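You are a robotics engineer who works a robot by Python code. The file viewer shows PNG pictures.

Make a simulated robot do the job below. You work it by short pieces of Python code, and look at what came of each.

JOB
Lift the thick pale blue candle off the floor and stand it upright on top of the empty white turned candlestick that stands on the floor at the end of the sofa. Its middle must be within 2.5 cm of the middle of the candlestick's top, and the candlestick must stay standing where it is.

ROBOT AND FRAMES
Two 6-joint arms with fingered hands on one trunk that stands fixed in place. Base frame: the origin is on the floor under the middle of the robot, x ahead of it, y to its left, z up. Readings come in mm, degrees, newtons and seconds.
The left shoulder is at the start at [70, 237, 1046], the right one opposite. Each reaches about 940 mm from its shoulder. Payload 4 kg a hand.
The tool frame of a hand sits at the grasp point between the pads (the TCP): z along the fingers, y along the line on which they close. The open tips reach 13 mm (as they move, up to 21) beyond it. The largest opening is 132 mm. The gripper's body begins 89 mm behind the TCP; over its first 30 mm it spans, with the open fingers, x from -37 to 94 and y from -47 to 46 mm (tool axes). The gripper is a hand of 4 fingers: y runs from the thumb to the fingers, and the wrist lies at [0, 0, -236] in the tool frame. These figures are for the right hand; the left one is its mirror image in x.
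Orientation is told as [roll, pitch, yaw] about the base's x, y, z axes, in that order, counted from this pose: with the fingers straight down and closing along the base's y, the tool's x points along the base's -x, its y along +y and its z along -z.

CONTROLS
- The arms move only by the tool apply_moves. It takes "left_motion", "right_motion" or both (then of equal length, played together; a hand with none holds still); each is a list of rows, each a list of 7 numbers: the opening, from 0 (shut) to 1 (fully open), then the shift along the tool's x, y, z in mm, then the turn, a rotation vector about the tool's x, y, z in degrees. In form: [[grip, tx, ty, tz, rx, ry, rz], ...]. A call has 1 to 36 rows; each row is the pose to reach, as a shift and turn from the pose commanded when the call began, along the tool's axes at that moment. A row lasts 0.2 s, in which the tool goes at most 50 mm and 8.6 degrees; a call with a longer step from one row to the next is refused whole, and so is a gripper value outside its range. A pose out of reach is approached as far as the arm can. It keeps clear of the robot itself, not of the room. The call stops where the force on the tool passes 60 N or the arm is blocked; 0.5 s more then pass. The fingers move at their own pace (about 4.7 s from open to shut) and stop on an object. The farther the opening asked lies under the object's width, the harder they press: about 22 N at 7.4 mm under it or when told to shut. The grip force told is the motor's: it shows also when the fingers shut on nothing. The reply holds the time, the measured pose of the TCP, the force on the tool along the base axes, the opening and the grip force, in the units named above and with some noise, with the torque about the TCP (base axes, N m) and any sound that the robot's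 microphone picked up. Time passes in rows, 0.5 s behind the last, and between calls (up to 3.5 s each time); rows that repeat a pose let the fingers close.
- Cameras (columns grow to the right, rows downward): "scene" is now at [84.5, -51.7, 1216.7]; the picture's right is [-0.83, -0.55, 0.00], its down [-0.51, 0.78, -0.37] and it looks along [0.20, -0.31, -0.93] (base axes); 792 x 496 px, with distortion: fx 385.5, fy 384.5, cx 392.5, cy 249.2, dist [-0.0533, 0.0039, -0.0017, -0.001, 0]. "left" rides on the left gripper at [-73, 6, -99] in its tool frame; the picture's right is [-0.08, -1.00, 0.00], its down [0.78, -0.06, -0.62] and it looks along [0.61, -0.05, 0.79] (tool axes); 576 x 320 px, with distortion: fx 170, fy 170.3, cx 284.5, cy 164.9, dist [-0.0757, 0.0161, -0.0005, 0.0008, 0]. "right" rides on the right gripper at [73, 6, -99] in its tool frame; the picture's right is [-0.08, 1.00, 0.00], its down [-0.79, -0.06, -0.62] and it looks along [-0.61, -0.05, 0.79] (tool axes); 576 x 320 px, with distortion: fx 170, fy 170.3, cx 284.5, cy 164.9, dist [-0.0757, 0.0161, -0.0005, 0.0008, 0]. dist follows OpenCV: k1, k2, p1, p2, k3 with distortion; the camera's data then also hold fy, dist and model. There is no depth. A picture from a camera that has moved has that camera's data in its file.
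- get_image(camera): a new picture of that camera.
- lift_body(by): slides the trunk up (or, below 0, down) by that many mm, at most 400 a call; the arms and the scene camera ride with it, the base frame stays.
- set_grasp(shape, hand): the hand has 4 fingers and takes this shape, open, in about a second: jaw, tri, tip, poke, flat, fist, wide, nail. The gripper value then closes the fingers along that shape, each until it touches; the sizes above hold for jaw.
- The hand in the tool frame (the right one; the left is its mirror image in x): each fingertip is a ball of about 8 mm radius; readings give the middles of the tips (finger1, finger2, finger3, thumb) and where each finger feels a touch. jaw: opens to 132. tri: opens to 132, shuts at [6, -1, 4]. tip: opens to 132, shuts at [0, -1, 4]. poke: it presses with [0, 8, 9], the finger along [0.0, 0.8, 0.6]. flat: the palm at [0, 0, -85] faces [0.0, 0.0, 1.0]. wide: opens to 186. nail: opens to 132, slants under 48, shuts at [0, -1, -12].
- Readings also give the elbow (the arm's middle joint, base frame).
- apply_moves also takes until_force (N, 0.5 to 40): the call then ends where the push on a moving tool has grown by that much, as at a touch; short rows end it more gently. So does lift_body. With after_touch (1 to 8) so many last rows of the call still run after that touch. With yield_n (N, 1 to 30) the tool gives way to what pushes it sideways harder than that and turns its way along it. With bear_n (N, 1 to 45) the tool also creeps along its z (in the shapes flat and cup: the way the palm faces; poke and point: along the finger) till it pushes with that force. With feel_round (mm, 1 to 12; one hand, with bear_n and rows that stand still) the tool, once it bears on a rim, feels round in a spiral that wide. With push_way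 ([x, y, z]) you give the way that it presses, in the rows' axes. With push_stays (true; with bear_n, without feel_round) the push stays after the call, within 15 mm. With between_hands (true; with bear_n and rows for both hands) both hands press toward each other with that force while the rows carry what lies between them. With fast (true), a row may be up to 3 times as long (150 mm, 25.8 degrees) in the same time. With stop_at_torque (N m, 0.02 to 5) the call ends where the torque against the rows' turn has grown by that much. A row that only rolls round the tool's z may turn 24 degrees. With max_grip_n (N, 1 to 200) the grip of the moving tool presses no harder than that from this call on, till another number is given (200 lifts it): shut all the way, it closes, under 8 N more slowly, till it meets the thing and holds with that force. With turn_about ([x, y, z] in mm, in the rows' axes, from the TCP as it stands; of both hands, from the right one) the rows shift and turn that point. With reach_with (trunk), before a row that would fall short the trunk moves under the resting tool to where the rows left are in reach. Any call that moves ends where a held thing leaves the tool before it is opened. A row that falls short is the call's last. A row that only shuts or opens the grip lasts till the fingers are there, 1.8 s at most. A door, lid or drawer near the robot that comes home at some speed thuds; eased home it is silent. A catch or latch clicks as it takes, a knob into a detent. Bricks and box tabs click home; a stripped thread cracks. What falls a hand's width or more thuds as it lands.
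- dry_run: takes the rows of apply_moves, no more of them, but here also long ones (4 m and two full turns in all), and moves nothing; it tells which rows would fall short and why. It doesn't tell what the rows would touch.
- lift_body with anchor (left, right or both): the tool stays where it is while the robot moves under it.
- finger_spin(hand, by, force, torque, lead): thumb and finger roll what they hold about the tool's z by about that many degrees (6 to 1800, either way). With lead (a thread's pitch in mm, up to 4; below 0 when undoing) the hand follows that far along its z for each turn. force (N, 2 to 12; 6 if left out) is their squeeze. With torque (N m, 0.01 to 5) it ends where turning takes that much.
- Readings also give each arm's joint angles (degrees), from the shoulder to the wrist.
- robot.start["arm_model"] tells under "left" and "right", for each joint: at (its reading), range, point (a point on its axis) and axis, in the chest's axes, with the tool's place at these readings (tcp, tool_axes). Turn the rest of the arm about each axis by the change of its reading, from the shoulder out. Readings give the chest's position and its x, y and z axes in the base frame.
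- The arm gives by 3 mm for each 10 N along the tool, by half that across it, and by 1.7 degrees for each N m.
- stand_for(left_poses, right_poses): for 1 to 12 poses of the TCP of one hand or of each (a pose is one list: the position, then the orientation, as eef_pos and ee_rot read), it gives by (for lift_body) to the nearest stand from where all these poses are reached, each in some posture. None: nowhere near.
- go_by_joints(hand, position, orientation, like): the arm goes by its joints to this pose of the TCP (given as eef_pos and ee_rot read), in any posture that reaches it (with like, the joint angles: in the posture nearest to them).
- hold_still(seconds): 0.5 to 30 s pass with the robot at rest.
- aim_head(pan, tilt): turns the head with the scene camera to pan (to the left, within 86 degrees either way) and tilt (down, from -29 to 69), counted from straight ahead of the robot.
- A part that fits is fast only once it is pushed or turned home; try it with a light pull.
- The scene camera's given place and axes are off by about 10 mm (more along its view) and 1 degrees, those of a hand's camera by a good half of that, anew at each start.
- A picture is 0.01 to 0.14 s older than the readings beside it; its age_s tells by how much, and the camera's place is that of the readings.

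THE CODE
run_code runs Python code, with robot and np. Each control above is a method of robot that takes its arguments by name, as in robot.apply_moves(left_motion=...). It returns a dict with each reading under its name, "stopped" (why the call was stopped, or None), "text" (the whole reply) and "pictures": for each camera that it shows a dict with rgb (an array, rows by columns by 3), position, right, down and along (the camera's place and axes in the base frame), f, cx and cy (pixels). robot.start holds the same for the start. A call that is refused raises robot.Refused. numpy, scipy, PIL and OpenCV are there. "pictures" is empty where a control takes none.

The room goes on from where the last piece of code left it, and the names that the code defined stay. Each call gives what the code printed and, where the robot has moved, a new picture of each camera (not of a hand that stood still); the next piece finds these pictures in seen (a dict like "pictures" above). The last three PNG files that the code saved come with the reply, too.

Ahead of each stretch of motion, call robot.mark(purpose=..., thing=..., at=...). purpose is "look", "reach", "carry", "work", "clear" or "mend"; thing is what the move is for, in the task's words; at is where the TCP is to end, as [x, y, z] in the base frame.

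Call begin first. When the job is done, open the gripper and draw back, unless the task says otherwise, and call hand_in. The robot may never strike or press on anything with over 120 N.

Request:
begin()

```text
The code runs in /workdir/runs/start0.
time_s: 0.0
left_eef_pos: [579.6, 235.9, 614.9]
left_ee_rot: [0.0, 0.0, 0.0]
left_force: [-0.1, -0.1, -0.2]
left_wrist_torque: [0.01, -0.04, 0.04]
left_opening: 132.1
left_grip_force: 0.0
left_shape: jaw
left_fingertips: [[-22.9, 73.9, 4.7], [0.2, 74.2, 4.8], [22.3, 74.0, 4.3], [0.4, -76.8, 3.9]]
left_joint angles: [26.0, 0.0, 0.0, 88.7, 0.0, -114.8, 90.0]
left_elbow: [256.8, 239.0, 736.4]
right_eef_pos: [465.8, -488.7, 615.5]
right_ee_rot: [0.1, 0.0, 0.0]
right_force: [-0.2, -0.4, 0.0]
right_wrist_torque: [0.01, -0.05, -0.01]
right_opening: 131.5
right_grip_force: 0.2
right_shape: jaw
right_fingertips: [[23.0, 74.1, 5.4], [-0.5, 74.4, 5.1], [-22.7, 74.2, 5.6], [-0.1, -75.2, 4.2]]
right_joint angles: [5.9, 47.2, 0.0, 97.8, 48.1, -101.2, -84.2]
right_elbow: [126.3, -499.0, 806.5]
trunk travel left (down, up): [-528.0, 412.0]
chest position: [0.6, 0.2, 1045.0]
chest axes: [[1.0, -0.0004, -0.0003], [0.0004, 1.0, 0.0001], [0.0003, -0.0001, 1.0]]
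head pan, tilt: [-56.5, 68.4]
at 0 s; pictures: scene, right, left
```

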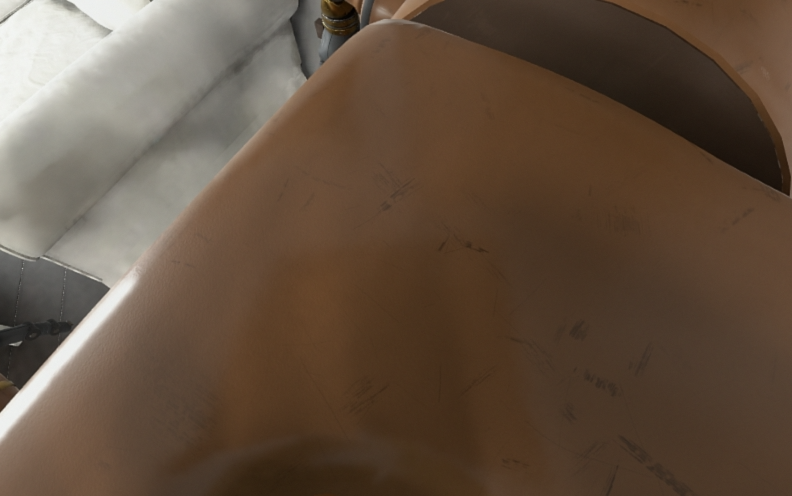

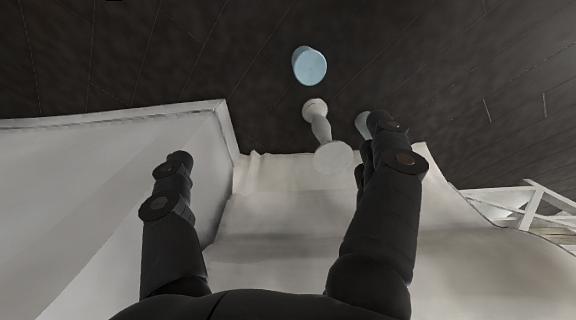

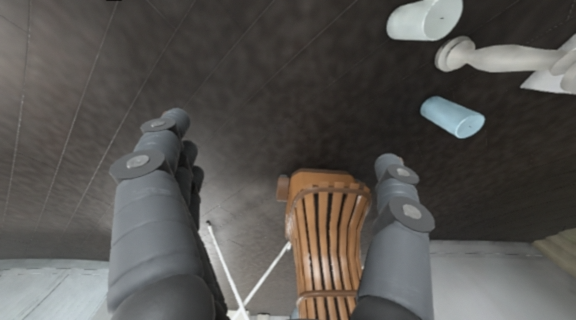

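```python
import json
from PIL import Image
print(robot.start.keys())
for k,p in robot.start['pictures'].items():
    print(k,{a:(b if a!='rgb' else b.shape) for a,b in p.items()})
    im=Image.fromarray(p['rgb']); 
    if k!='scene': im.resize((im.width*3,im.height*3),Image.LANCZOS).save(f'start_{k}.png')
print(robot.start['arm_model'])
```

```text
dict_keys(['stopped', 'text', 'time_s', 'left_eef_pos', 'left_ee_rot', 'left_force', 'left_wrist_torque', 'left_opening', 'left_grip_force', 'left_shape', 'left_fingertips', 'left_joint angles', 'left_elbow', 'right_eef_pos', 'right_ee_rot', 'right_force', 'right_wrist_torque', 'right_opening', 'right_grip_force', 'right_shape', 'right_fingertips', 'right_joint angles', 'right_elbow', 'trunk travel left (down, up)', 'chest position', 'chest axes', 'head pan, tilt', 'pictures', 'arm_model'])
scene {'position': array([  84.5,  -51.7, 1216.7]), 'right': array([-8.340e-01, -5.518e-01,  2.000e-04]), 'down': array([-0.5133,  0.7757, -0.3671]), 'along': array([ 0.2024, -0.3063, -0.9302]), 'f': 385.5, 'cx': 392.5, 'cy': 249.2, 'fy': 384.5, 'dist': array([-0.0533,  0.0039, -0.0017, -0.001 ,  0.    ]), 'model': 'radial', 'age_s': 0.078, 'rgb': (496, 792, 3)}
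right {'position': array([ 392.3, -482.5,  714.2]), 'right': array([ 7.830e-02,  9.969e-01, -8.000e-04]), 'down': array([ 0.7855, -0.0612,  0.6158]), 'along': array([ 0.6138, -0.0488, -0.7879]), 'f': 170.0, 'cx': 284.5, 'cy': 164.9, 'fy': 170.3, 'dist': array([-0.0757,  0.0161, -0.0005,  0.0008,  0.    ]), 'model': 'radial', 'age_s': 0.079, 'rgb': (320, 576, 3)}
left {'position': array([651. , 243.1, 713.6]), 'right': array([ 7.780e-02, -9.969e-01,  7.000e-04]), 'down': array([-0.7848, -0.0609,  0.6168]), 'along': array([-0.6148, -0.0486, -0.7872]), 'f': 170.0, 'cx': 284.5, 'cy': 164.9, 'fy': 170.3, 'dist': array([-0.0757,  0.0161, -0.0005,  0.0008,  0.    ]), 'model': 'radial', 'age_s': 0.082, 'rgb': (320, 576, 3)}
{'left': {'at': [26.04, 0.0, 0.0, 88.75, -0.01, -114.78, 89.99], 'range': [[-66.0, 170.0], [-23.0, 147.0], [0.0, 0.0], [2.0, 144.0], [-164.0, 164.0], [-115.0, 115.0], [-172.0, 172.0]], 'point': [[69.7, 163.8, 0.3], [69.7, 236.8, 0.3], [116.9, 236.8, -96.3], [255.2, 236.7, -308.0], [367.5, 236.7, -290.5], [578.4, 236.7, -193.1], [578.4, 236.8, -248.1]], 'axis': [[0.0, -1.0, 0.0001], [0.8984, 0.0, 0.4392], [0.0, 0.0, 0.0], [0.0, -1.0, 0.0001], [-0.9078, 0.0, -0.4194], [0.0001, -1.0, -0.0001], [-0.0003, -0.0001, 1.0]], 'slides': [False, False, False, False, False, False, False], 'tcp': [578.5, 236.8, -429.4], 'tool_axes': [[-1.0, 0.0001, -0.0003], [0.0001, 1.0, 0.0001], [0.0003, 0.0001, -1.0]]}, 'right': {'at': [5.91, 47.22, 0.0, 97.8, 48.08, -101.2, -84.19], 'range': [[-66.0, 170.0], [-23.0, 147.0], [0.0, 0.0], [2.0, 144.0], [-164.0, 164.0], [-115.0, 115.0], [-172.0, 172.0]], 'point': [[69.7, -163.7, 0.3], [69.7, -236.6, 0.3], [77.2, -315.6, -72.3], [125.9, -499.7, -238.6], [239.0, -511.6, -237.8], [465.7, -488.4, -192.8], [465.7, -488.4, -247.8]], 'axis': [[0.0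, -1.0, 0.0001], [-0.9946, 0.0, -0.1033], [0.0, 0.0, 0.0], [-0.0758, -0.6791, 0.7301], [0.9759, 0.0996, 0.194], [0.1015, -0.9948, 0.0002], [-0.0001, -0.0002, -1.0]], 'slides': [False, False, False, False, False, False, False], 'tcp': [465.7, -488.5, -429.1], 'tool_axes': [[-1.0, -0.0002, 0.0001], [-0.0002, 1.0, -0.0002], [-0.0001, -0.0002, -1.0]]}}
at 0 s; pictures: start_right.png, start_left.png
```

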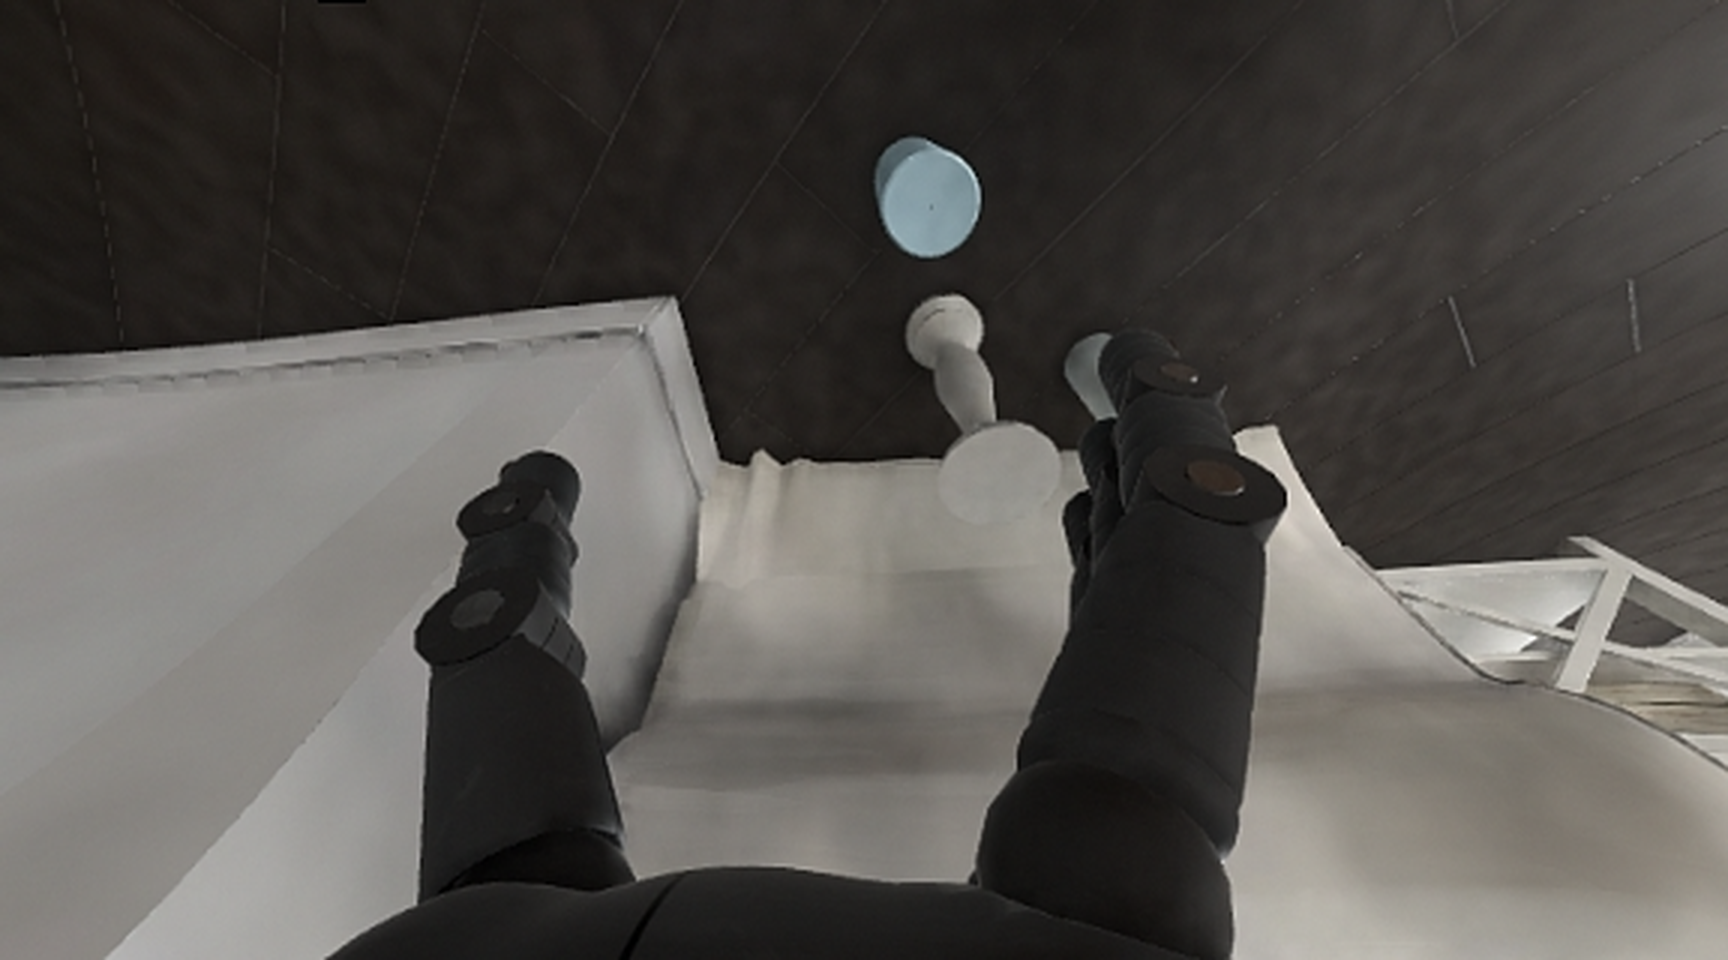

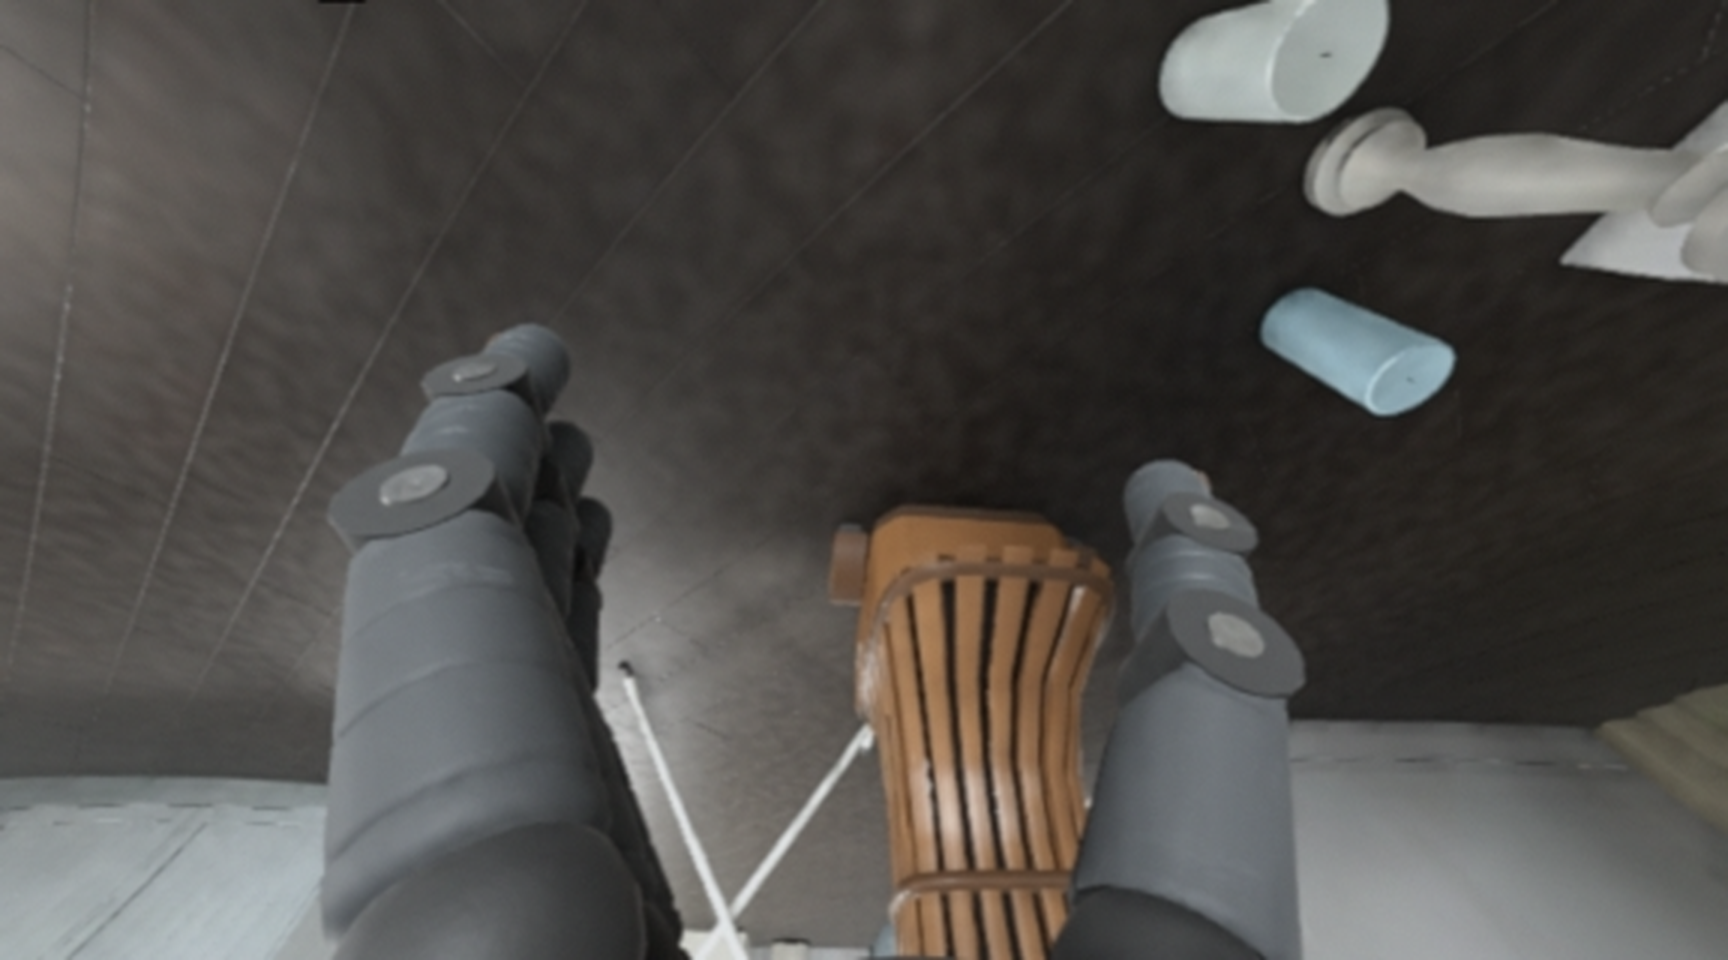

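```python
import cv2
def K(p): return np.array([[p['f'],0,p['cx']],[0,p['fy'],p['cy']],[0,0,1.]])
def Rm(p): return np.array([p['right'],p['down'],p['along']])
def ray(p,uv):
    n=cv2.undistortPointsIter(np.array([[uv]],float),K(p),np.array(p['dist'],float),None,None,(3,100,1e-9))[0,0]
    d=Rm(p).T@np.array([n[0],n[1],1]); return d/np.linalg.norm(d)
def onz(p,uv,z=0):
    d=ray(p,uv); return p['position']+d*(z-p['position'][2])/d[2]
def proj(p,X):
    X=np.atleast_2d(np.array(X,float)); c=(X-p['position'])@Rm(p).T
    return cv2.projectPoints(c,np.zeros(3),np.zeros(3),K(p),np.array(p['dist'],float))[0][:,0]
def tri(obs):
    A=np.zeros((3,3));b=np.zeros(3)
    for p,uv in obs:
        d=ray(p,uv);M=np.eye(3)-np.outer(d,d);A+=M;b+=M@p['position']
    X=np.linalg.solve(A,b)
    return X,[np.linalg.norm(np.cross(X-p['position'],ray(p,uv))) for p,uv in obs]
S=robot.start['pictures'];R0=S['right'];L0=S['left']
f=lambda u,v:((u+.5)/3-.5,(v+.5)/3-.5)
print(tri([(R0,f(931,206)),(L0,f(1411,380))]))
print(onz(R0,f(945,332),10),onz(L0,f(1360,160),10))
print(onz(R0,f(1095,365),0),onz(L0,f(1205,70),0))
for uv in [(675,297),(720,460),(0,357),(1275,427),(900,460)]: print(onz(R0,f(*uv)))
```

```text
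(array([ 468.54324857, -419.70877655,  199.0943095 ]), [np.float64(0.09127112871428168), np.float64(0.09127112871421565)])
[ 658.93789243 -375.87938772   10.        ] [ 667.04612344 -374.7737932    10.        ]
[ 728.33288806 -146.29504056    0.        ] [ 728.66176276 -145.93363377    0.        ]
[ 581.80695216 -747.52952924    0.        ]
[ 8.54565556e+02 -7.48124365e+02 -1.13686838e-13]
[  571.77192666 -1842.16955236     0.        ]
[858.21437619 188.03971059   0.        ]
[ 878.61332352 -444.27696924    0.        ]
at 0 s; pictures: none, as the robot has not moved
```

```python
robot.mark(purpose="look",thing="pale blue candle and white candlestick",at=[466,-489,615])
r=robot.aim_head(pan=-28,tilt=50)
print(r['text'])
```

```text
time_s: 1.3
left_eef_pos: [579.6, 236.0, 614.9]
left_ee_rot: [0.0, 0.0, 0.0]
left_force: [-0.3, 0.2, 0.0]
left_wrist_torque: [0.02, 0.02, -0.01]
left_opening: 132.1
left_grip_force: 0.2
left_shape: jaw
left_fingertips: [[-22.9, 73.9, 4.7], [0.2, 74.2, 4.8], [22.3, 74.0, 4.3], [0.4, -76.8, 3.9]]
left_joint angles: [26.0, 0.0, 0.0, 88.7, 0.0, -114.8, 90.0]
left_elbow: [256.8, 239.0, 736.4]
right_eef_pos: [465.8, -488.7, 615.5]
right_ee_rot: [0.1, 0.0, 0.0]
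right_force: [0.5, 0.2, -0.2]
right_wrist_torque: [-0.01, 0.02, 0.02]
right_opening: 131.5
right_grip_force: 0.1
right_shape: jaw
right_fingertips: [[23.0, 74.1, 5.4], [-0.5, 74.4, 5.1], [-22.7, 74.2, 5.6], [-0.1, -75.2, 4.2]]
right_joint angles: [5.9, 47.2, 0.0, 97.8, 48.1, -101.2, -84.2]
right_elbow: [126.3, -499.0, 806.5]
trunk travel left (down, up): [-528.0, 412.0]
chest position: [0.6, 0.2, 1045.0]
chest axes: [[1.0, -0.0004, -0.0003], [0.0004, 1.0, 0.0001], [0.0003, -0.0001, 1.0]]
head pan, tilt: [-28.1, 50.1]
at 1 s; pictures: scene
```

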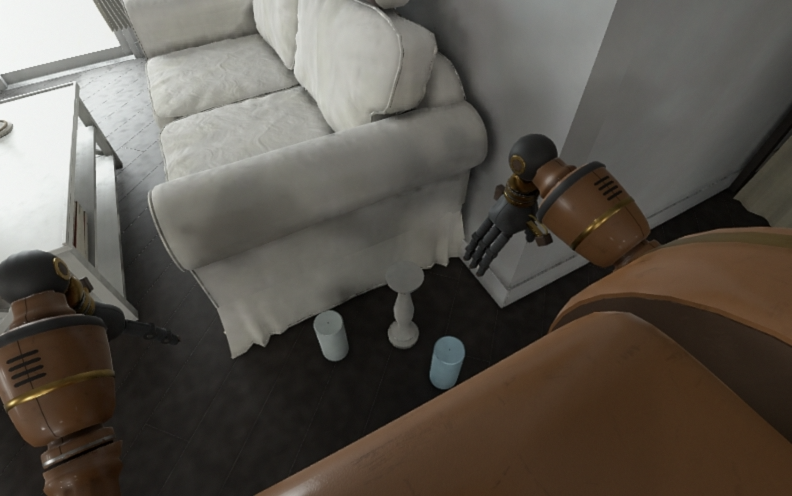

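```python
S1=seen['scene']
def crop(p,box,s,name,gain=1.0):
    im=Image.fromarray(np.clip(p['rgb']*gain,0,255).astype(np.uint8)).crop(box); im=im.resize((im.width*s,im.height*s),Image.BICUBIC); im.save(name); return im
crop(S1,(300,245,500,405),7,'a.png',1.7)
crop(R0,(270,30,390,190),7,'b.png',1.2)
crop(L0,(376,0,576,150),7,'c.png')
print({a:b for a,b in S1.items() if a!='rgb'})
```

```text
{'position': array([ 126.8,  -41. , 1240.8]), 'right': array([-4.714e-01, -8.819e-01,  1.000e-04]), 'down': array([-0.6764,  0.3615, -0.6417]), 'along': array([ 0.5659, -0.3026, -0.767 ]), 'f': 385.5, 'cx': 392.5, 'cy': 249.2, 'fy': 384.5, 'dist': array([-0.0533,  0.0039, -0.0017, -0.001 ,  0.    ]), 'model': 'radial', 'age_s': 0.076}
at 1 s; pictures: a.png, b.png, c.png
```

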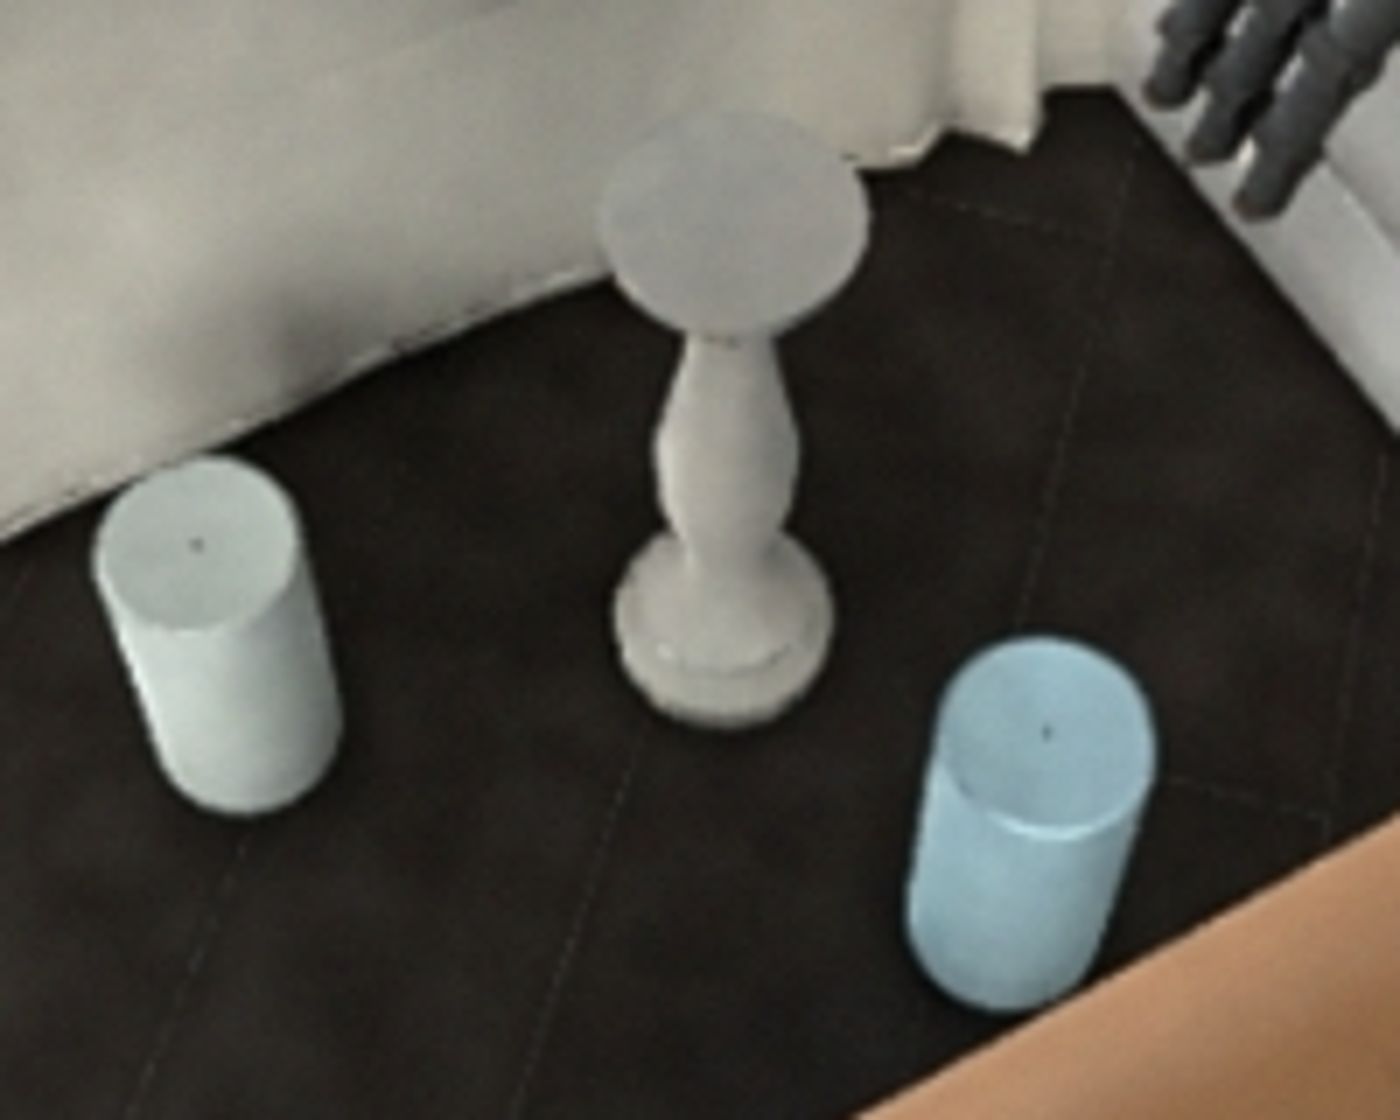

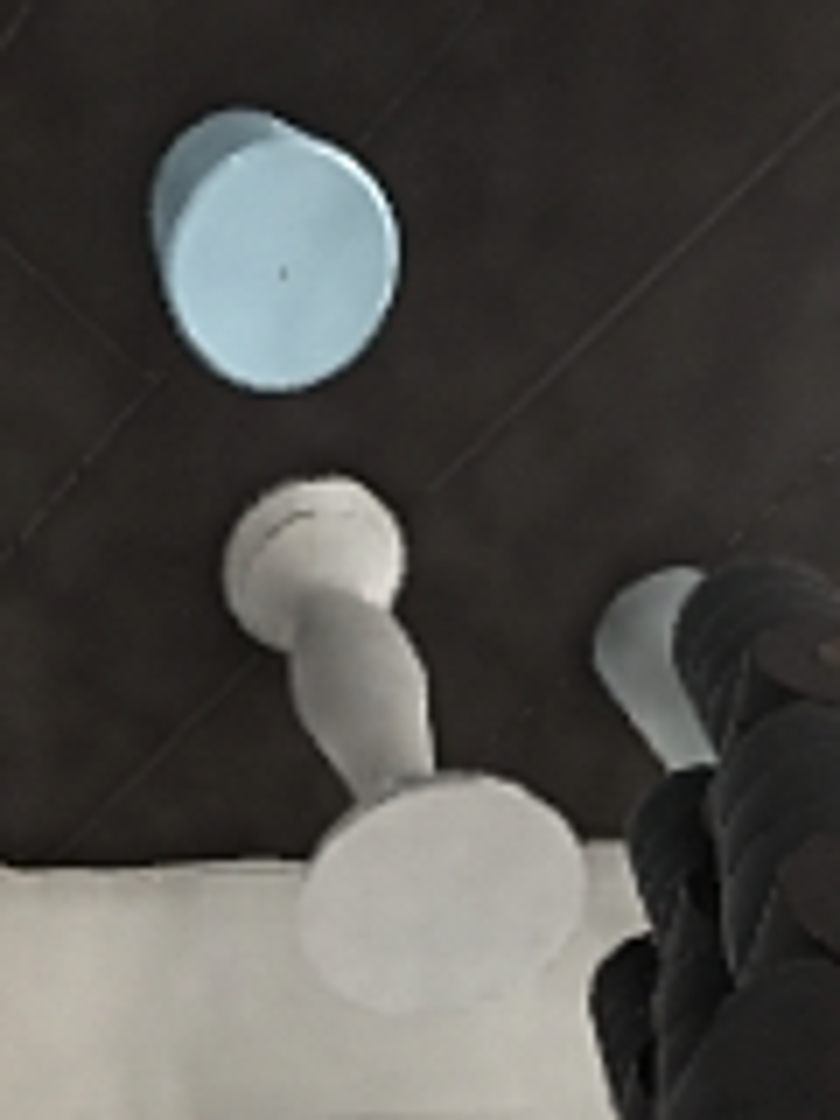

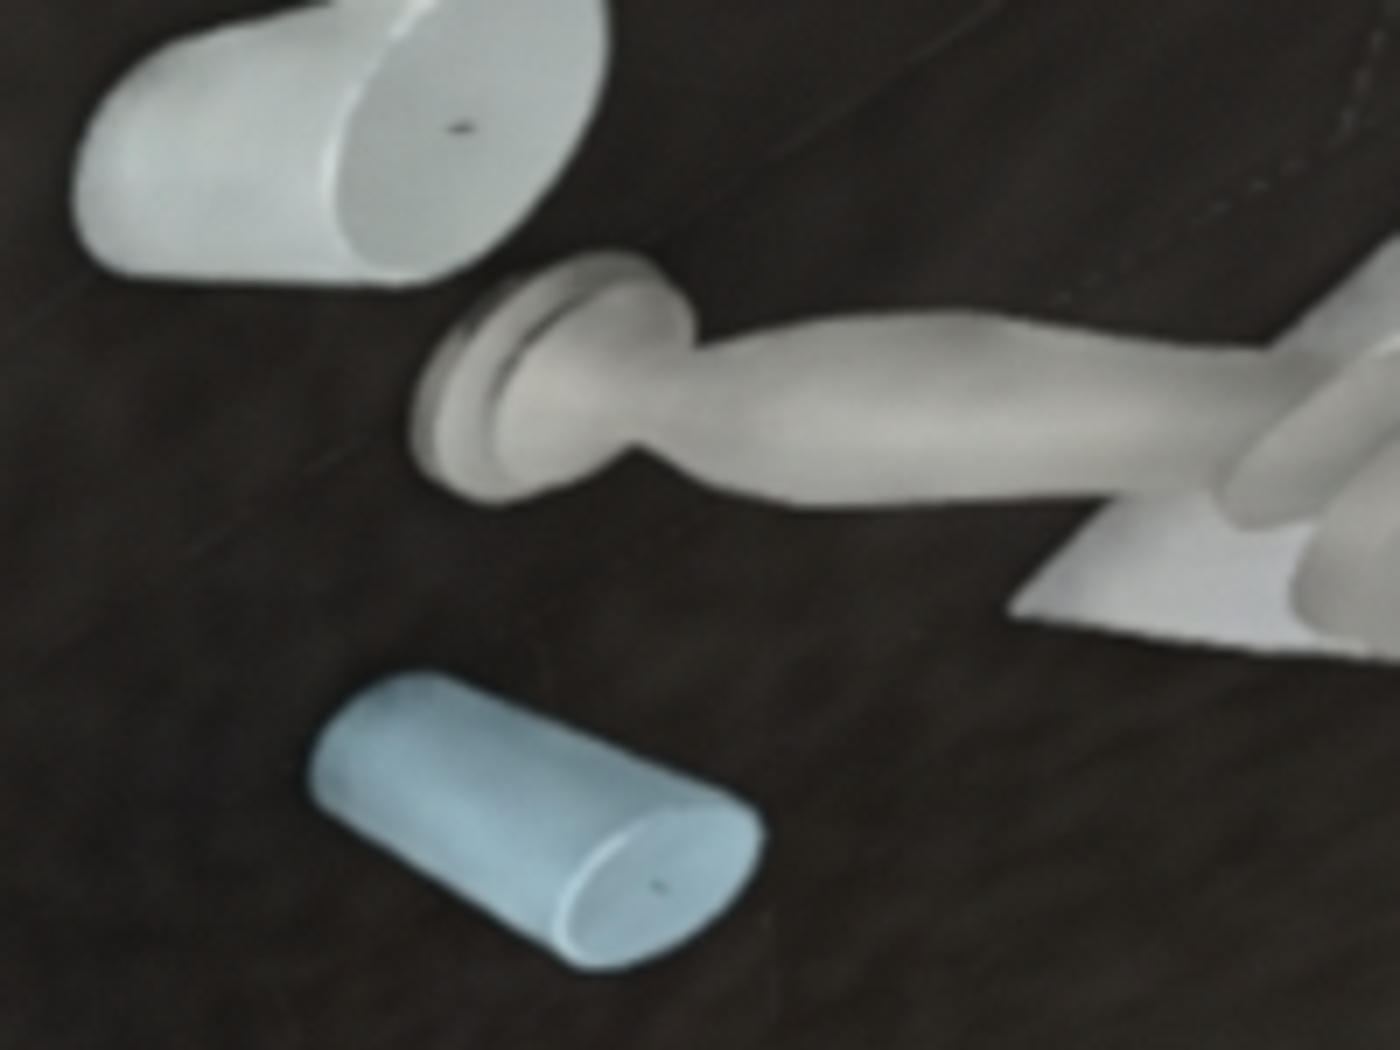

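```python
from scipy.optimize import least_squares
def cv_(box,s): return lambda u,v:(box[0]+(u+.5)/s-.5,box[1]+(v+.5)/s-.5)
fa=cv_((300,245),7);fb=cv_((270,30),7);fc=cv_((376,0),7)
print('wick',tri([(S1,fa(1047,733)),(R0,fb(283,272)),(L0,fc(660,887))]))
print('wick2',tri([(S1,fa(197,545)),(L0,fc(461,128))]))
print('stick',tri([(S1,fa(734,224)),(R0,fb(443,895))]))
def circ(p,pts,z):
    P=np.array([onz(p,q,z)[:2] for q in pts])
    r=least_squares(lambda x:np.linalg.norm(P-x[:2],axis=1)-x[2],[*P.mean(0),50]);return r.x.round(1),np.abs(r.fun).max().round(1)
ct_R=[fb(*q) for q in [(290,137),(360,165),(400,250),(370,340),(275,391),(200,355),(168,280),(200,185)]]
ct_S=[fa(*q) for q in [(1040,636),(1120,665),(1157,745),(1125,815),(1060,836),(975,805),(938,730),(970,662)]]
ct_L=[fc(*q) for q in [(700,798),(766,835),(720,915),(600,970),(556,930),(610,840)]]
for z in (185,195,205): print(z,circ(R0,ct_R,z),circ(S1,ct_S,z),circ(L0,ct_L,z))
cb_R=[fb(*q) for q in [(152,215),(165,160),(200,122),(240,110),(275,117)]]
cb_S=[fa(*q) for q in [(908,910),(930,975),(1000,1012),(1070,993),(1100,950)]]
print('bottom',circ(R0,cb_R,0),circ(S1,cb_S,0))
st_R=[fb(*q) for q in [(470,778),(550,805),(586,880),(545,965),(410,1015),(330,985),(299,915),(340,830),(400,792)]]
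st_S=[fa(*q) for q in [(735,112),(830,145),(870,215),(830,297),(735,338),(640,300),(598,220),(640,145)]]
for z in (340,360,380,400): print(z,circ(R0,st_R,z),circ(S1,st_S,z))
sb_R=[fb(*q) for q in [(325,476),(385,500),(406,555),(225,575),(255,503),(250,637)]]
sb_S=[fa(*q) for q in [(613,615),(640,690),(725,728),(805,688),(835,615)]]
print(circ(R0,sb_R,10),circ(S1,sb_S,10))
```

```text
wick (array([ 472.70104425, -417.08162954,  202.92489889]), [np.float64(7.782904343001666), np.float64(5.409950341519363), np.float64(3.5292583376884803)])
wick2 (array([ 730.89264362, -138.76503067,  192.58837135]), [np.float64(3.802188866296427), np.float64(3.8021888662963357)])
stick (array([ 673.59802015, -373.9782904 ,  344.51059979]), [np.float64(6.92885150601484), np.float64(6.928851506014938)])
185 (array([ 470.1, -417.7,   45.7]), np.float64(0.5)) (array([ 486.3, -423.2,   45.9]), np.float64(0.6)) (array([ 463.7, -435.6,   48.2]), np.float64(1.1))
195 (array([ 468.7, -418.9,   44.8]), np.float64(0.5)) (array([ 482.9, -419.6,   45.4]), np.float64(0.6)) (array([ 467.3, -422.8,   47.3]), np.float64(1.0))
205 (array([ 467.2, -420.1,   44. ]), np.float64(0.5)) (array([ 479.5, -416. ,   45. ]), np.float64(0.6)) (array([ 470.8, -409.9,   46.4]), np.float64(1.0))
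bottom (array([ 466.8, -419. ,   45. ]), np.float64(0.1)) (array([ 480.3, -420.5,   46.2]), np.float64(0.4))
340 (array([ 673.5, -372.8,   56.3]), np.float64(0.7)) (array([ 686.2, -379.2,   56. ]), np.float64(2.2))
360 (array([ 658.4, -378.6,   53.2]), np.float64(0.6)) (array([ 673.8, -371.7,   54.8]), np.float64(2.1))
380 (array([ 643.4, -384.5,   50.2]), np.float64(0.6)) (array([ 661.4, -364.2,   53.5]), np.float64(2.1))
400 (array([ 628.4, -390.4,   47.2]), np.float64(0.6)) (array([ 649. , -356.7,   52.3]), np.float64(2.0))
(array([ 661.6, -376.3,   55.8]), np.float64(1.3)) (array([ 674.6, -375.4,   55.9]), np.float64(2.0))
at 1 s; pictures: none, as the robot has not moved
```

```python
print(robot.stand_for(right_poses=[[468,-420,155,0,0,0],[468,-420,300,0,0,0],[500,-412,545,0,0,0],[662,-377,545,0,0,0],[662,-377,510,0,0,0],[662,-377,600,0,0,0]])['text'])
print(robot.stand_for(right_poses=[[468,-420,155,0,0,0]])['text'])
print(robot.stand_for(right_poses=[[468,-420,155,0,0,0],[662,-377,545,0,0,0]])['text'])
print(robot.stand_for(right_poses=[[468,-420,155,0,0,0],[540,-400,545,0,0,0]])['text'])
from scipy.spatial.transform import Rotation as Rot
am=robot.start['arm_model']['right']
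def fk(q):
    T=np.eye(4)
    for i in range(7):
        a=np.array(am['axis'][i]);
        if not a.any(): continue
        R=Rot.from_rotvec(a/np.linalg.norm(a)*np.radians(q[i]-am['at'][i])).as_matrix();p=np.array(am['point'][i])
        M=np.eye(4);M[:3,:3]=R;M[:3,3]=p-R@p;T=T@M
    return T[:3,:3]@am['tcp']+T[:3,3],T[:3,:3]@np.array(am['tool_axes']).T
D=np.diag([-1.,1,-1])
def ik(P,cz,q0=None):
    q0=np.array(am['at'] if q0 is None else q0)
    def res(q):
        p,R=fk(q);return np.r_[p+[0.6,0.2,cz]-P,300*Rot.from_matrix(R@D.T).as_rotvec(),q[2]]
    r=least_squares(res,q0);return r.x.round(0),round(np.linalg.norm(r.fun),1)
for cz in (1045,945,915,885):
    print(cz)
    for P in [[468,-420,155],[468,-420,300],[480,-417,450],[530,-406,545],[662,-377,545],[662,-377,510],[662,-377,600],[540,-400,620]]:
        print('  ',P,ik(np.array(P,float),cz))
```

```text
by: None
by: -300.0
by: None
by: None
1045
   [468, -420, 155] (array([  25.,   13.,   -0.,   10.,   19.,  -32., -111.]), np.float64(78.3))
   [468, -420, 300] (array([  15.,   17.,    0.,   45.,   19.,  -62., -104.]), np.float64(0.0))
   [480, -417, 450] (array([  7.,  24.,   0.,  81.,  24., -88., -94.]), np.float64(0.0))
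   [530, -406, 545] (array([  16.,   24.,    0.,   86.,   24., -102.,  -92.]), np.float64(0.0))
   [662, -377, 545] (array([ 41.,  13.,  -0.,  49.,  10., -91., -99.]), np.float64(0.0))
   [662, -377, 510] (array([  43.,   13.,   -0.,   41.,    9.,  -85., -100.]), np.float64(0.0))
   [662, -377, 600] (array([  42.,   14.,    0.,   58.,   11., -100.,  -98.]), np.float64(0.0))
   [540, -400, 620] (array([  20.,   26.,    0.,   92.,   26., -112.,  -89.]), np.float64(0.0))
945
   [468, -420, 155] (array([  30.,   15.,    0.,   10.,   19.,  -43., -112.]), np.float64(3.0))
   [468, -420, 300] (array([  6.,  22.,   0.,  73.,  22., -81., -96.]), np.float64(0.0))
   [480, -417, 450] (array([   7.,   30.,   -0.,   95.,   31., -102.,  -87.]), np.float64(0.0))
   [530, -406, 545] (array([  20.,   28.,   -0.,   96.,   30., -115.,  -87.]), np.float64(0.0))
   [662, -377, 545] (array([  43.,   15.,    0.,   63.,   11., -107.,  -97.]), np.float64(0.0))
   [662, -377, 510] (array([  42.,   15.,   -0.,   59.,   11., -102.,  -98.]), np.float64(0.0))
   [662, -377, 600] (array([  46.,   16.,    0.,   67.,   12., -114.,  -97.]), np.float64(0.0))
   [540, -400, 620] (array([  28.,   29.,    0.,   98.,   31., -125.,  -85.]), np.float64(0.0))
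915
   [468, -420, 155] (array([  18.,   16.,    0.,   38.,   19.,  -58., -105.]), np.float64(0.0))
   [468, -420, 300] (array([  5.,  24.,   0.,  79.,  24., -85., -94.]), np.float64(0.0))
   [480, -417, 450] (array([   8.,   32.,    0.,   99.,   33., -106.,  -85.]), np.float64(0.0))
   [530, -406, 545] (array([  22.,   30.,    0.,   98.,   31., -119.,  -86.]), np.float64(0.0))
   [662, -377, 545] (array([  44.,   15.,   -0.,   65.,   12., -111.,  -97.]), np.float64(0.0))
   [662, -377, 510] (array([  43.,   15.,   -0.,   62.,   11., -106.,  -97.]), np.float64(0.0))
   [662, -377, 600] (array([  48.,   16.,    0.,   69.,   12., -117.,  -96.]), np.float64(0.0))
   [540, -400, 620] (array([  31.,   29.,   -0.,   99.,   33., -129.,  -84.]), np.float64(0.0))
885
   [468, -420, 155] (array([  13.,   18.,   -0.,   50.,   19.,  -65., -102.]), np.float64(0.0))
   [468, -420, 300] (array([  5.,  26.,   0.,  85.,  26., -90., -92.]), np.float64(0.0))
   [480, -417, 450] (array([   9.,   34.,    0.,  102.,   36., -109.,  -83.]), np.float64(0.0))
   [530, -406, 545] (array([  25.,   31.,    0.,   99.,   33., -123.,  -84.]), np.float64(0.0))
   [662, -377, 545] (array([  46.,   16.,   -0.,   67.,   12., -114.,  -97.]), np.float64(0.0))
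   [662, -377, 510] (array([  44.,   15.,   -0.,   65.,   12., -110.,  -97.]), np.float64(0.0))
   [662, -377, 600] (array([  50.,   16.,   -0.,   70.,   12., -121.,  -96.]), np.float64(0.0))
   [540, -400, 620] (array([  34.,   30.,    0.,  100.,   34., -132.,  -83.]), np.float64(0.0))
at 1 s; pictures: scene
```

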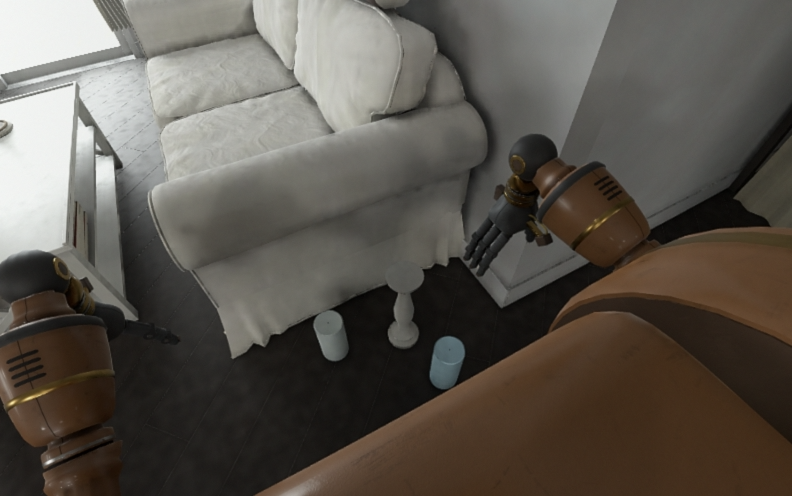

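```python
def rows_through(P0,pts,grip,vmax=45,ease=True):
    # smooth path through base-frame points, tool pointing straight down
    from scipy.interpolate import PchipInterpolator
    W=np.array([P0]+list(pts),float); s=np.r_[0,np.cumsum(np.linalg.norm(np.diff(W,axis=0),axis=1))]
    c=PchipInterpolator(s,W); u=np.linspace(0,s[-1],500); Q=c(u); L=np.r_[0,np.cumsum(np.linalg.norm(np.diff(Q,axis=0),axis=1))]
    n=max(2,int(np.ceil(L[-1]*1.4/vmax))); t=np.arange(1,n+1)/n; e=0.3*t+0.7*(3*t*t-2*t**3)
    Q=c(np.interp(e*L[-1],L,u))
    return [[grip,*(D@(q-W[0])),0,0,0] for q in Q]
P0=np.array([465.8,-488.7,615.5])
print(robot.dry_run(right_motion=rows_through(P0,[[468,-420,300],[468,-420,150]],1))['text'])
print(robot.dry_run(right_motion=rows_through(P0,[[468,-420,360],[520,-408,545],[662,-377,545],[662,-377,505]],1))['text'])
for z in (500,550,600): print(onz(S1,(330,222),z).round(),onz(S1,(188,270),z).round())
print(tri([(S1,(190,270)),(R0,f(1500,682))]))
```

```text
right hand would fall short: row 11, 12, 13, 14, 15 (row 11: the arm is stretched; short by 13.0 mm and 0.0 degrees; the last pose is in reach with the trunk moved by -200.0 mm; with reach_with the robot looks for a place from which the rows are in reach)
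right fingertips at the last pose, as now bent (base frame): [[445.0, -346.0, 146.0], [468.0, -346.0, 146.0], [491.0, -346.0, 146.0], [468.0, -495.0, 147.0]]
every row is in reach
right fingertips at the last pose, as now bent (base frame): [[639.0, -303.0, 500.0], [662.0, -303.0, 500.0], [685.0, -303.0, 500.0], [662.0, -452.0, 501.0]]
[ 835. -231.  500.] [849. 136. 500.]
[ 788. -218.  550.] [800. 124. 550.]
[ 740. -205.  600.] [751. 112. 600.]
(array([889.09908502, 142.28285314, 454.84153732]), [np.float64(0.7801524685791095), np.float64(0.7801524685792093)])
at 1 s; pictures: scene
```

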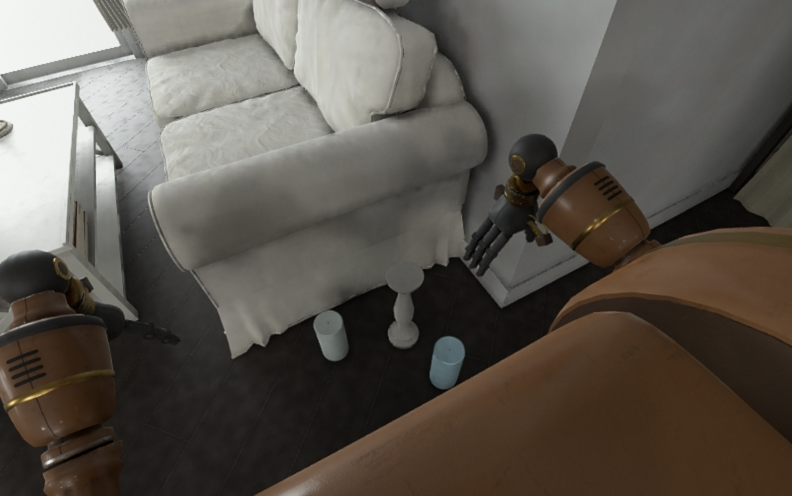

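```python
robot.mark(purpose="reach",thing="thick pale blue candle",at=[468,-420,155])
r=robot.lift_body(by=-200)
print(r['text'])
```

```text
time_s: 4.4
left_eef_pos: [579.5, 235.8, 416.3]
left_ee_rot: [0.0, 0.0, 0.0]
left_force: [-0.6, 0.2, -0.6]
left_wrist_torque: [0.0, -0.04, -0.01]
left_opening: 132.1
left_grip_force: 0.0
left_shape: jaw
left_fingertips: [[-22.9, 73.9, 4.7], [0.2, 74.2, 4.8], [22.3, 74.0, 4.3], [0.4, -76.8, 3.9]]
left_joint angles: [26.1, 0.0, 0.0, 88.7, 0.0, -114.8, 90.0]
left_elbow: [256.8, 238.4, 539.2]
right_eef_pos: [466.4, -488.4, 416.3]
right_ee_rot: [0.1, 0.1, 0.0]
right_force: [0.5, 0.5, 0.0]
right_wrist_torque: [-0.02, -0.02, -0.01]
right_opening: 131.5
right_grip_force: 0.1
right_shape: jaw
right_fingertips: [[23.0, 74.1, 5.4], [-0.5, 74.4, 5.1], [-22.7, 74.2, 5.6], [-0.1, -75.2, 4.2]]
right_joint angles: [6.1, 47.1, 0.0, 97.7, 48.0, -101.4, -84.3]
right_elbow: [128.0, -496.5, 608.9]
trunk travel left (down, up): [-328.0, 612.0]
chest position: [-0.7, -0.4, 845.8]
chest axes: [[1.0, 0.0, -0.0003], [0.0, 1.0, 0.0], [0.0003, 0.0, 1.0]]
head pan, tilt: [-28.1, 50.1]
at 4 s; pictures: scene, right, left
```

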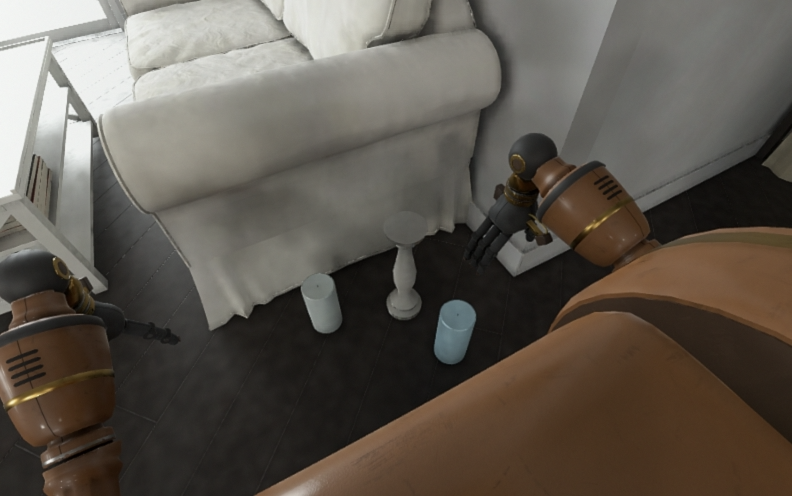

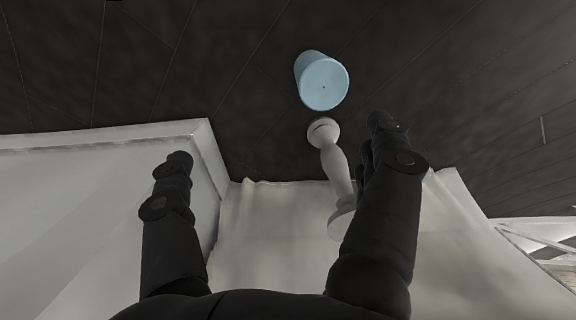

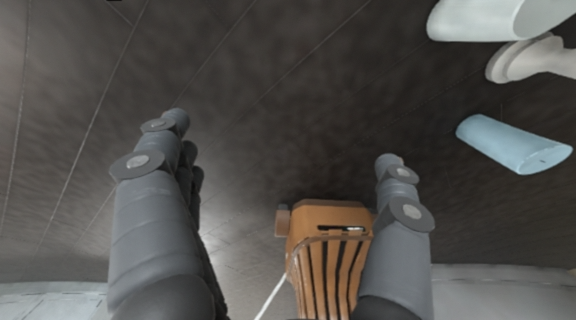

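```python
S2,R2,L2=seen['scene'],seen['right'],seen['left']
def overlay(p,box,s,name,circles,gain=1.0):
    im=np.array(crop(p,box,s,name,gain)); a=np.linspace(0,2*np.pi,48)
    for (x,y,z,rr) in circles:
        uv=proj(p,np.c_[x+rr*np.cos(a),y+rr*np.sin(a),np.full_like(a,z)])
        for u,v in (uv-box[:2]+.5)*s-.5:
            if abs(u)<5000 and abs(v)<5000: cv2.circle(im,(int(round(u)),int(round(v))),2,(255,0,0),-1)
    Image.fromarray(im).save(name)
C=[(468,-420,197,45),(468,-420,0,45),(662,-377,355,54),(662,-377,10,56)]
overlay(S2,(300,205,500,375),7,'a.png',C,1.6)
overlay(R2,(270,40,390,250),6,'b.png',C,1.2)
overlay(L2,(416,10,576,185),6,'c.png',C)
```

```text
at 4 s; pictures: a.png, b.png, c.png
```

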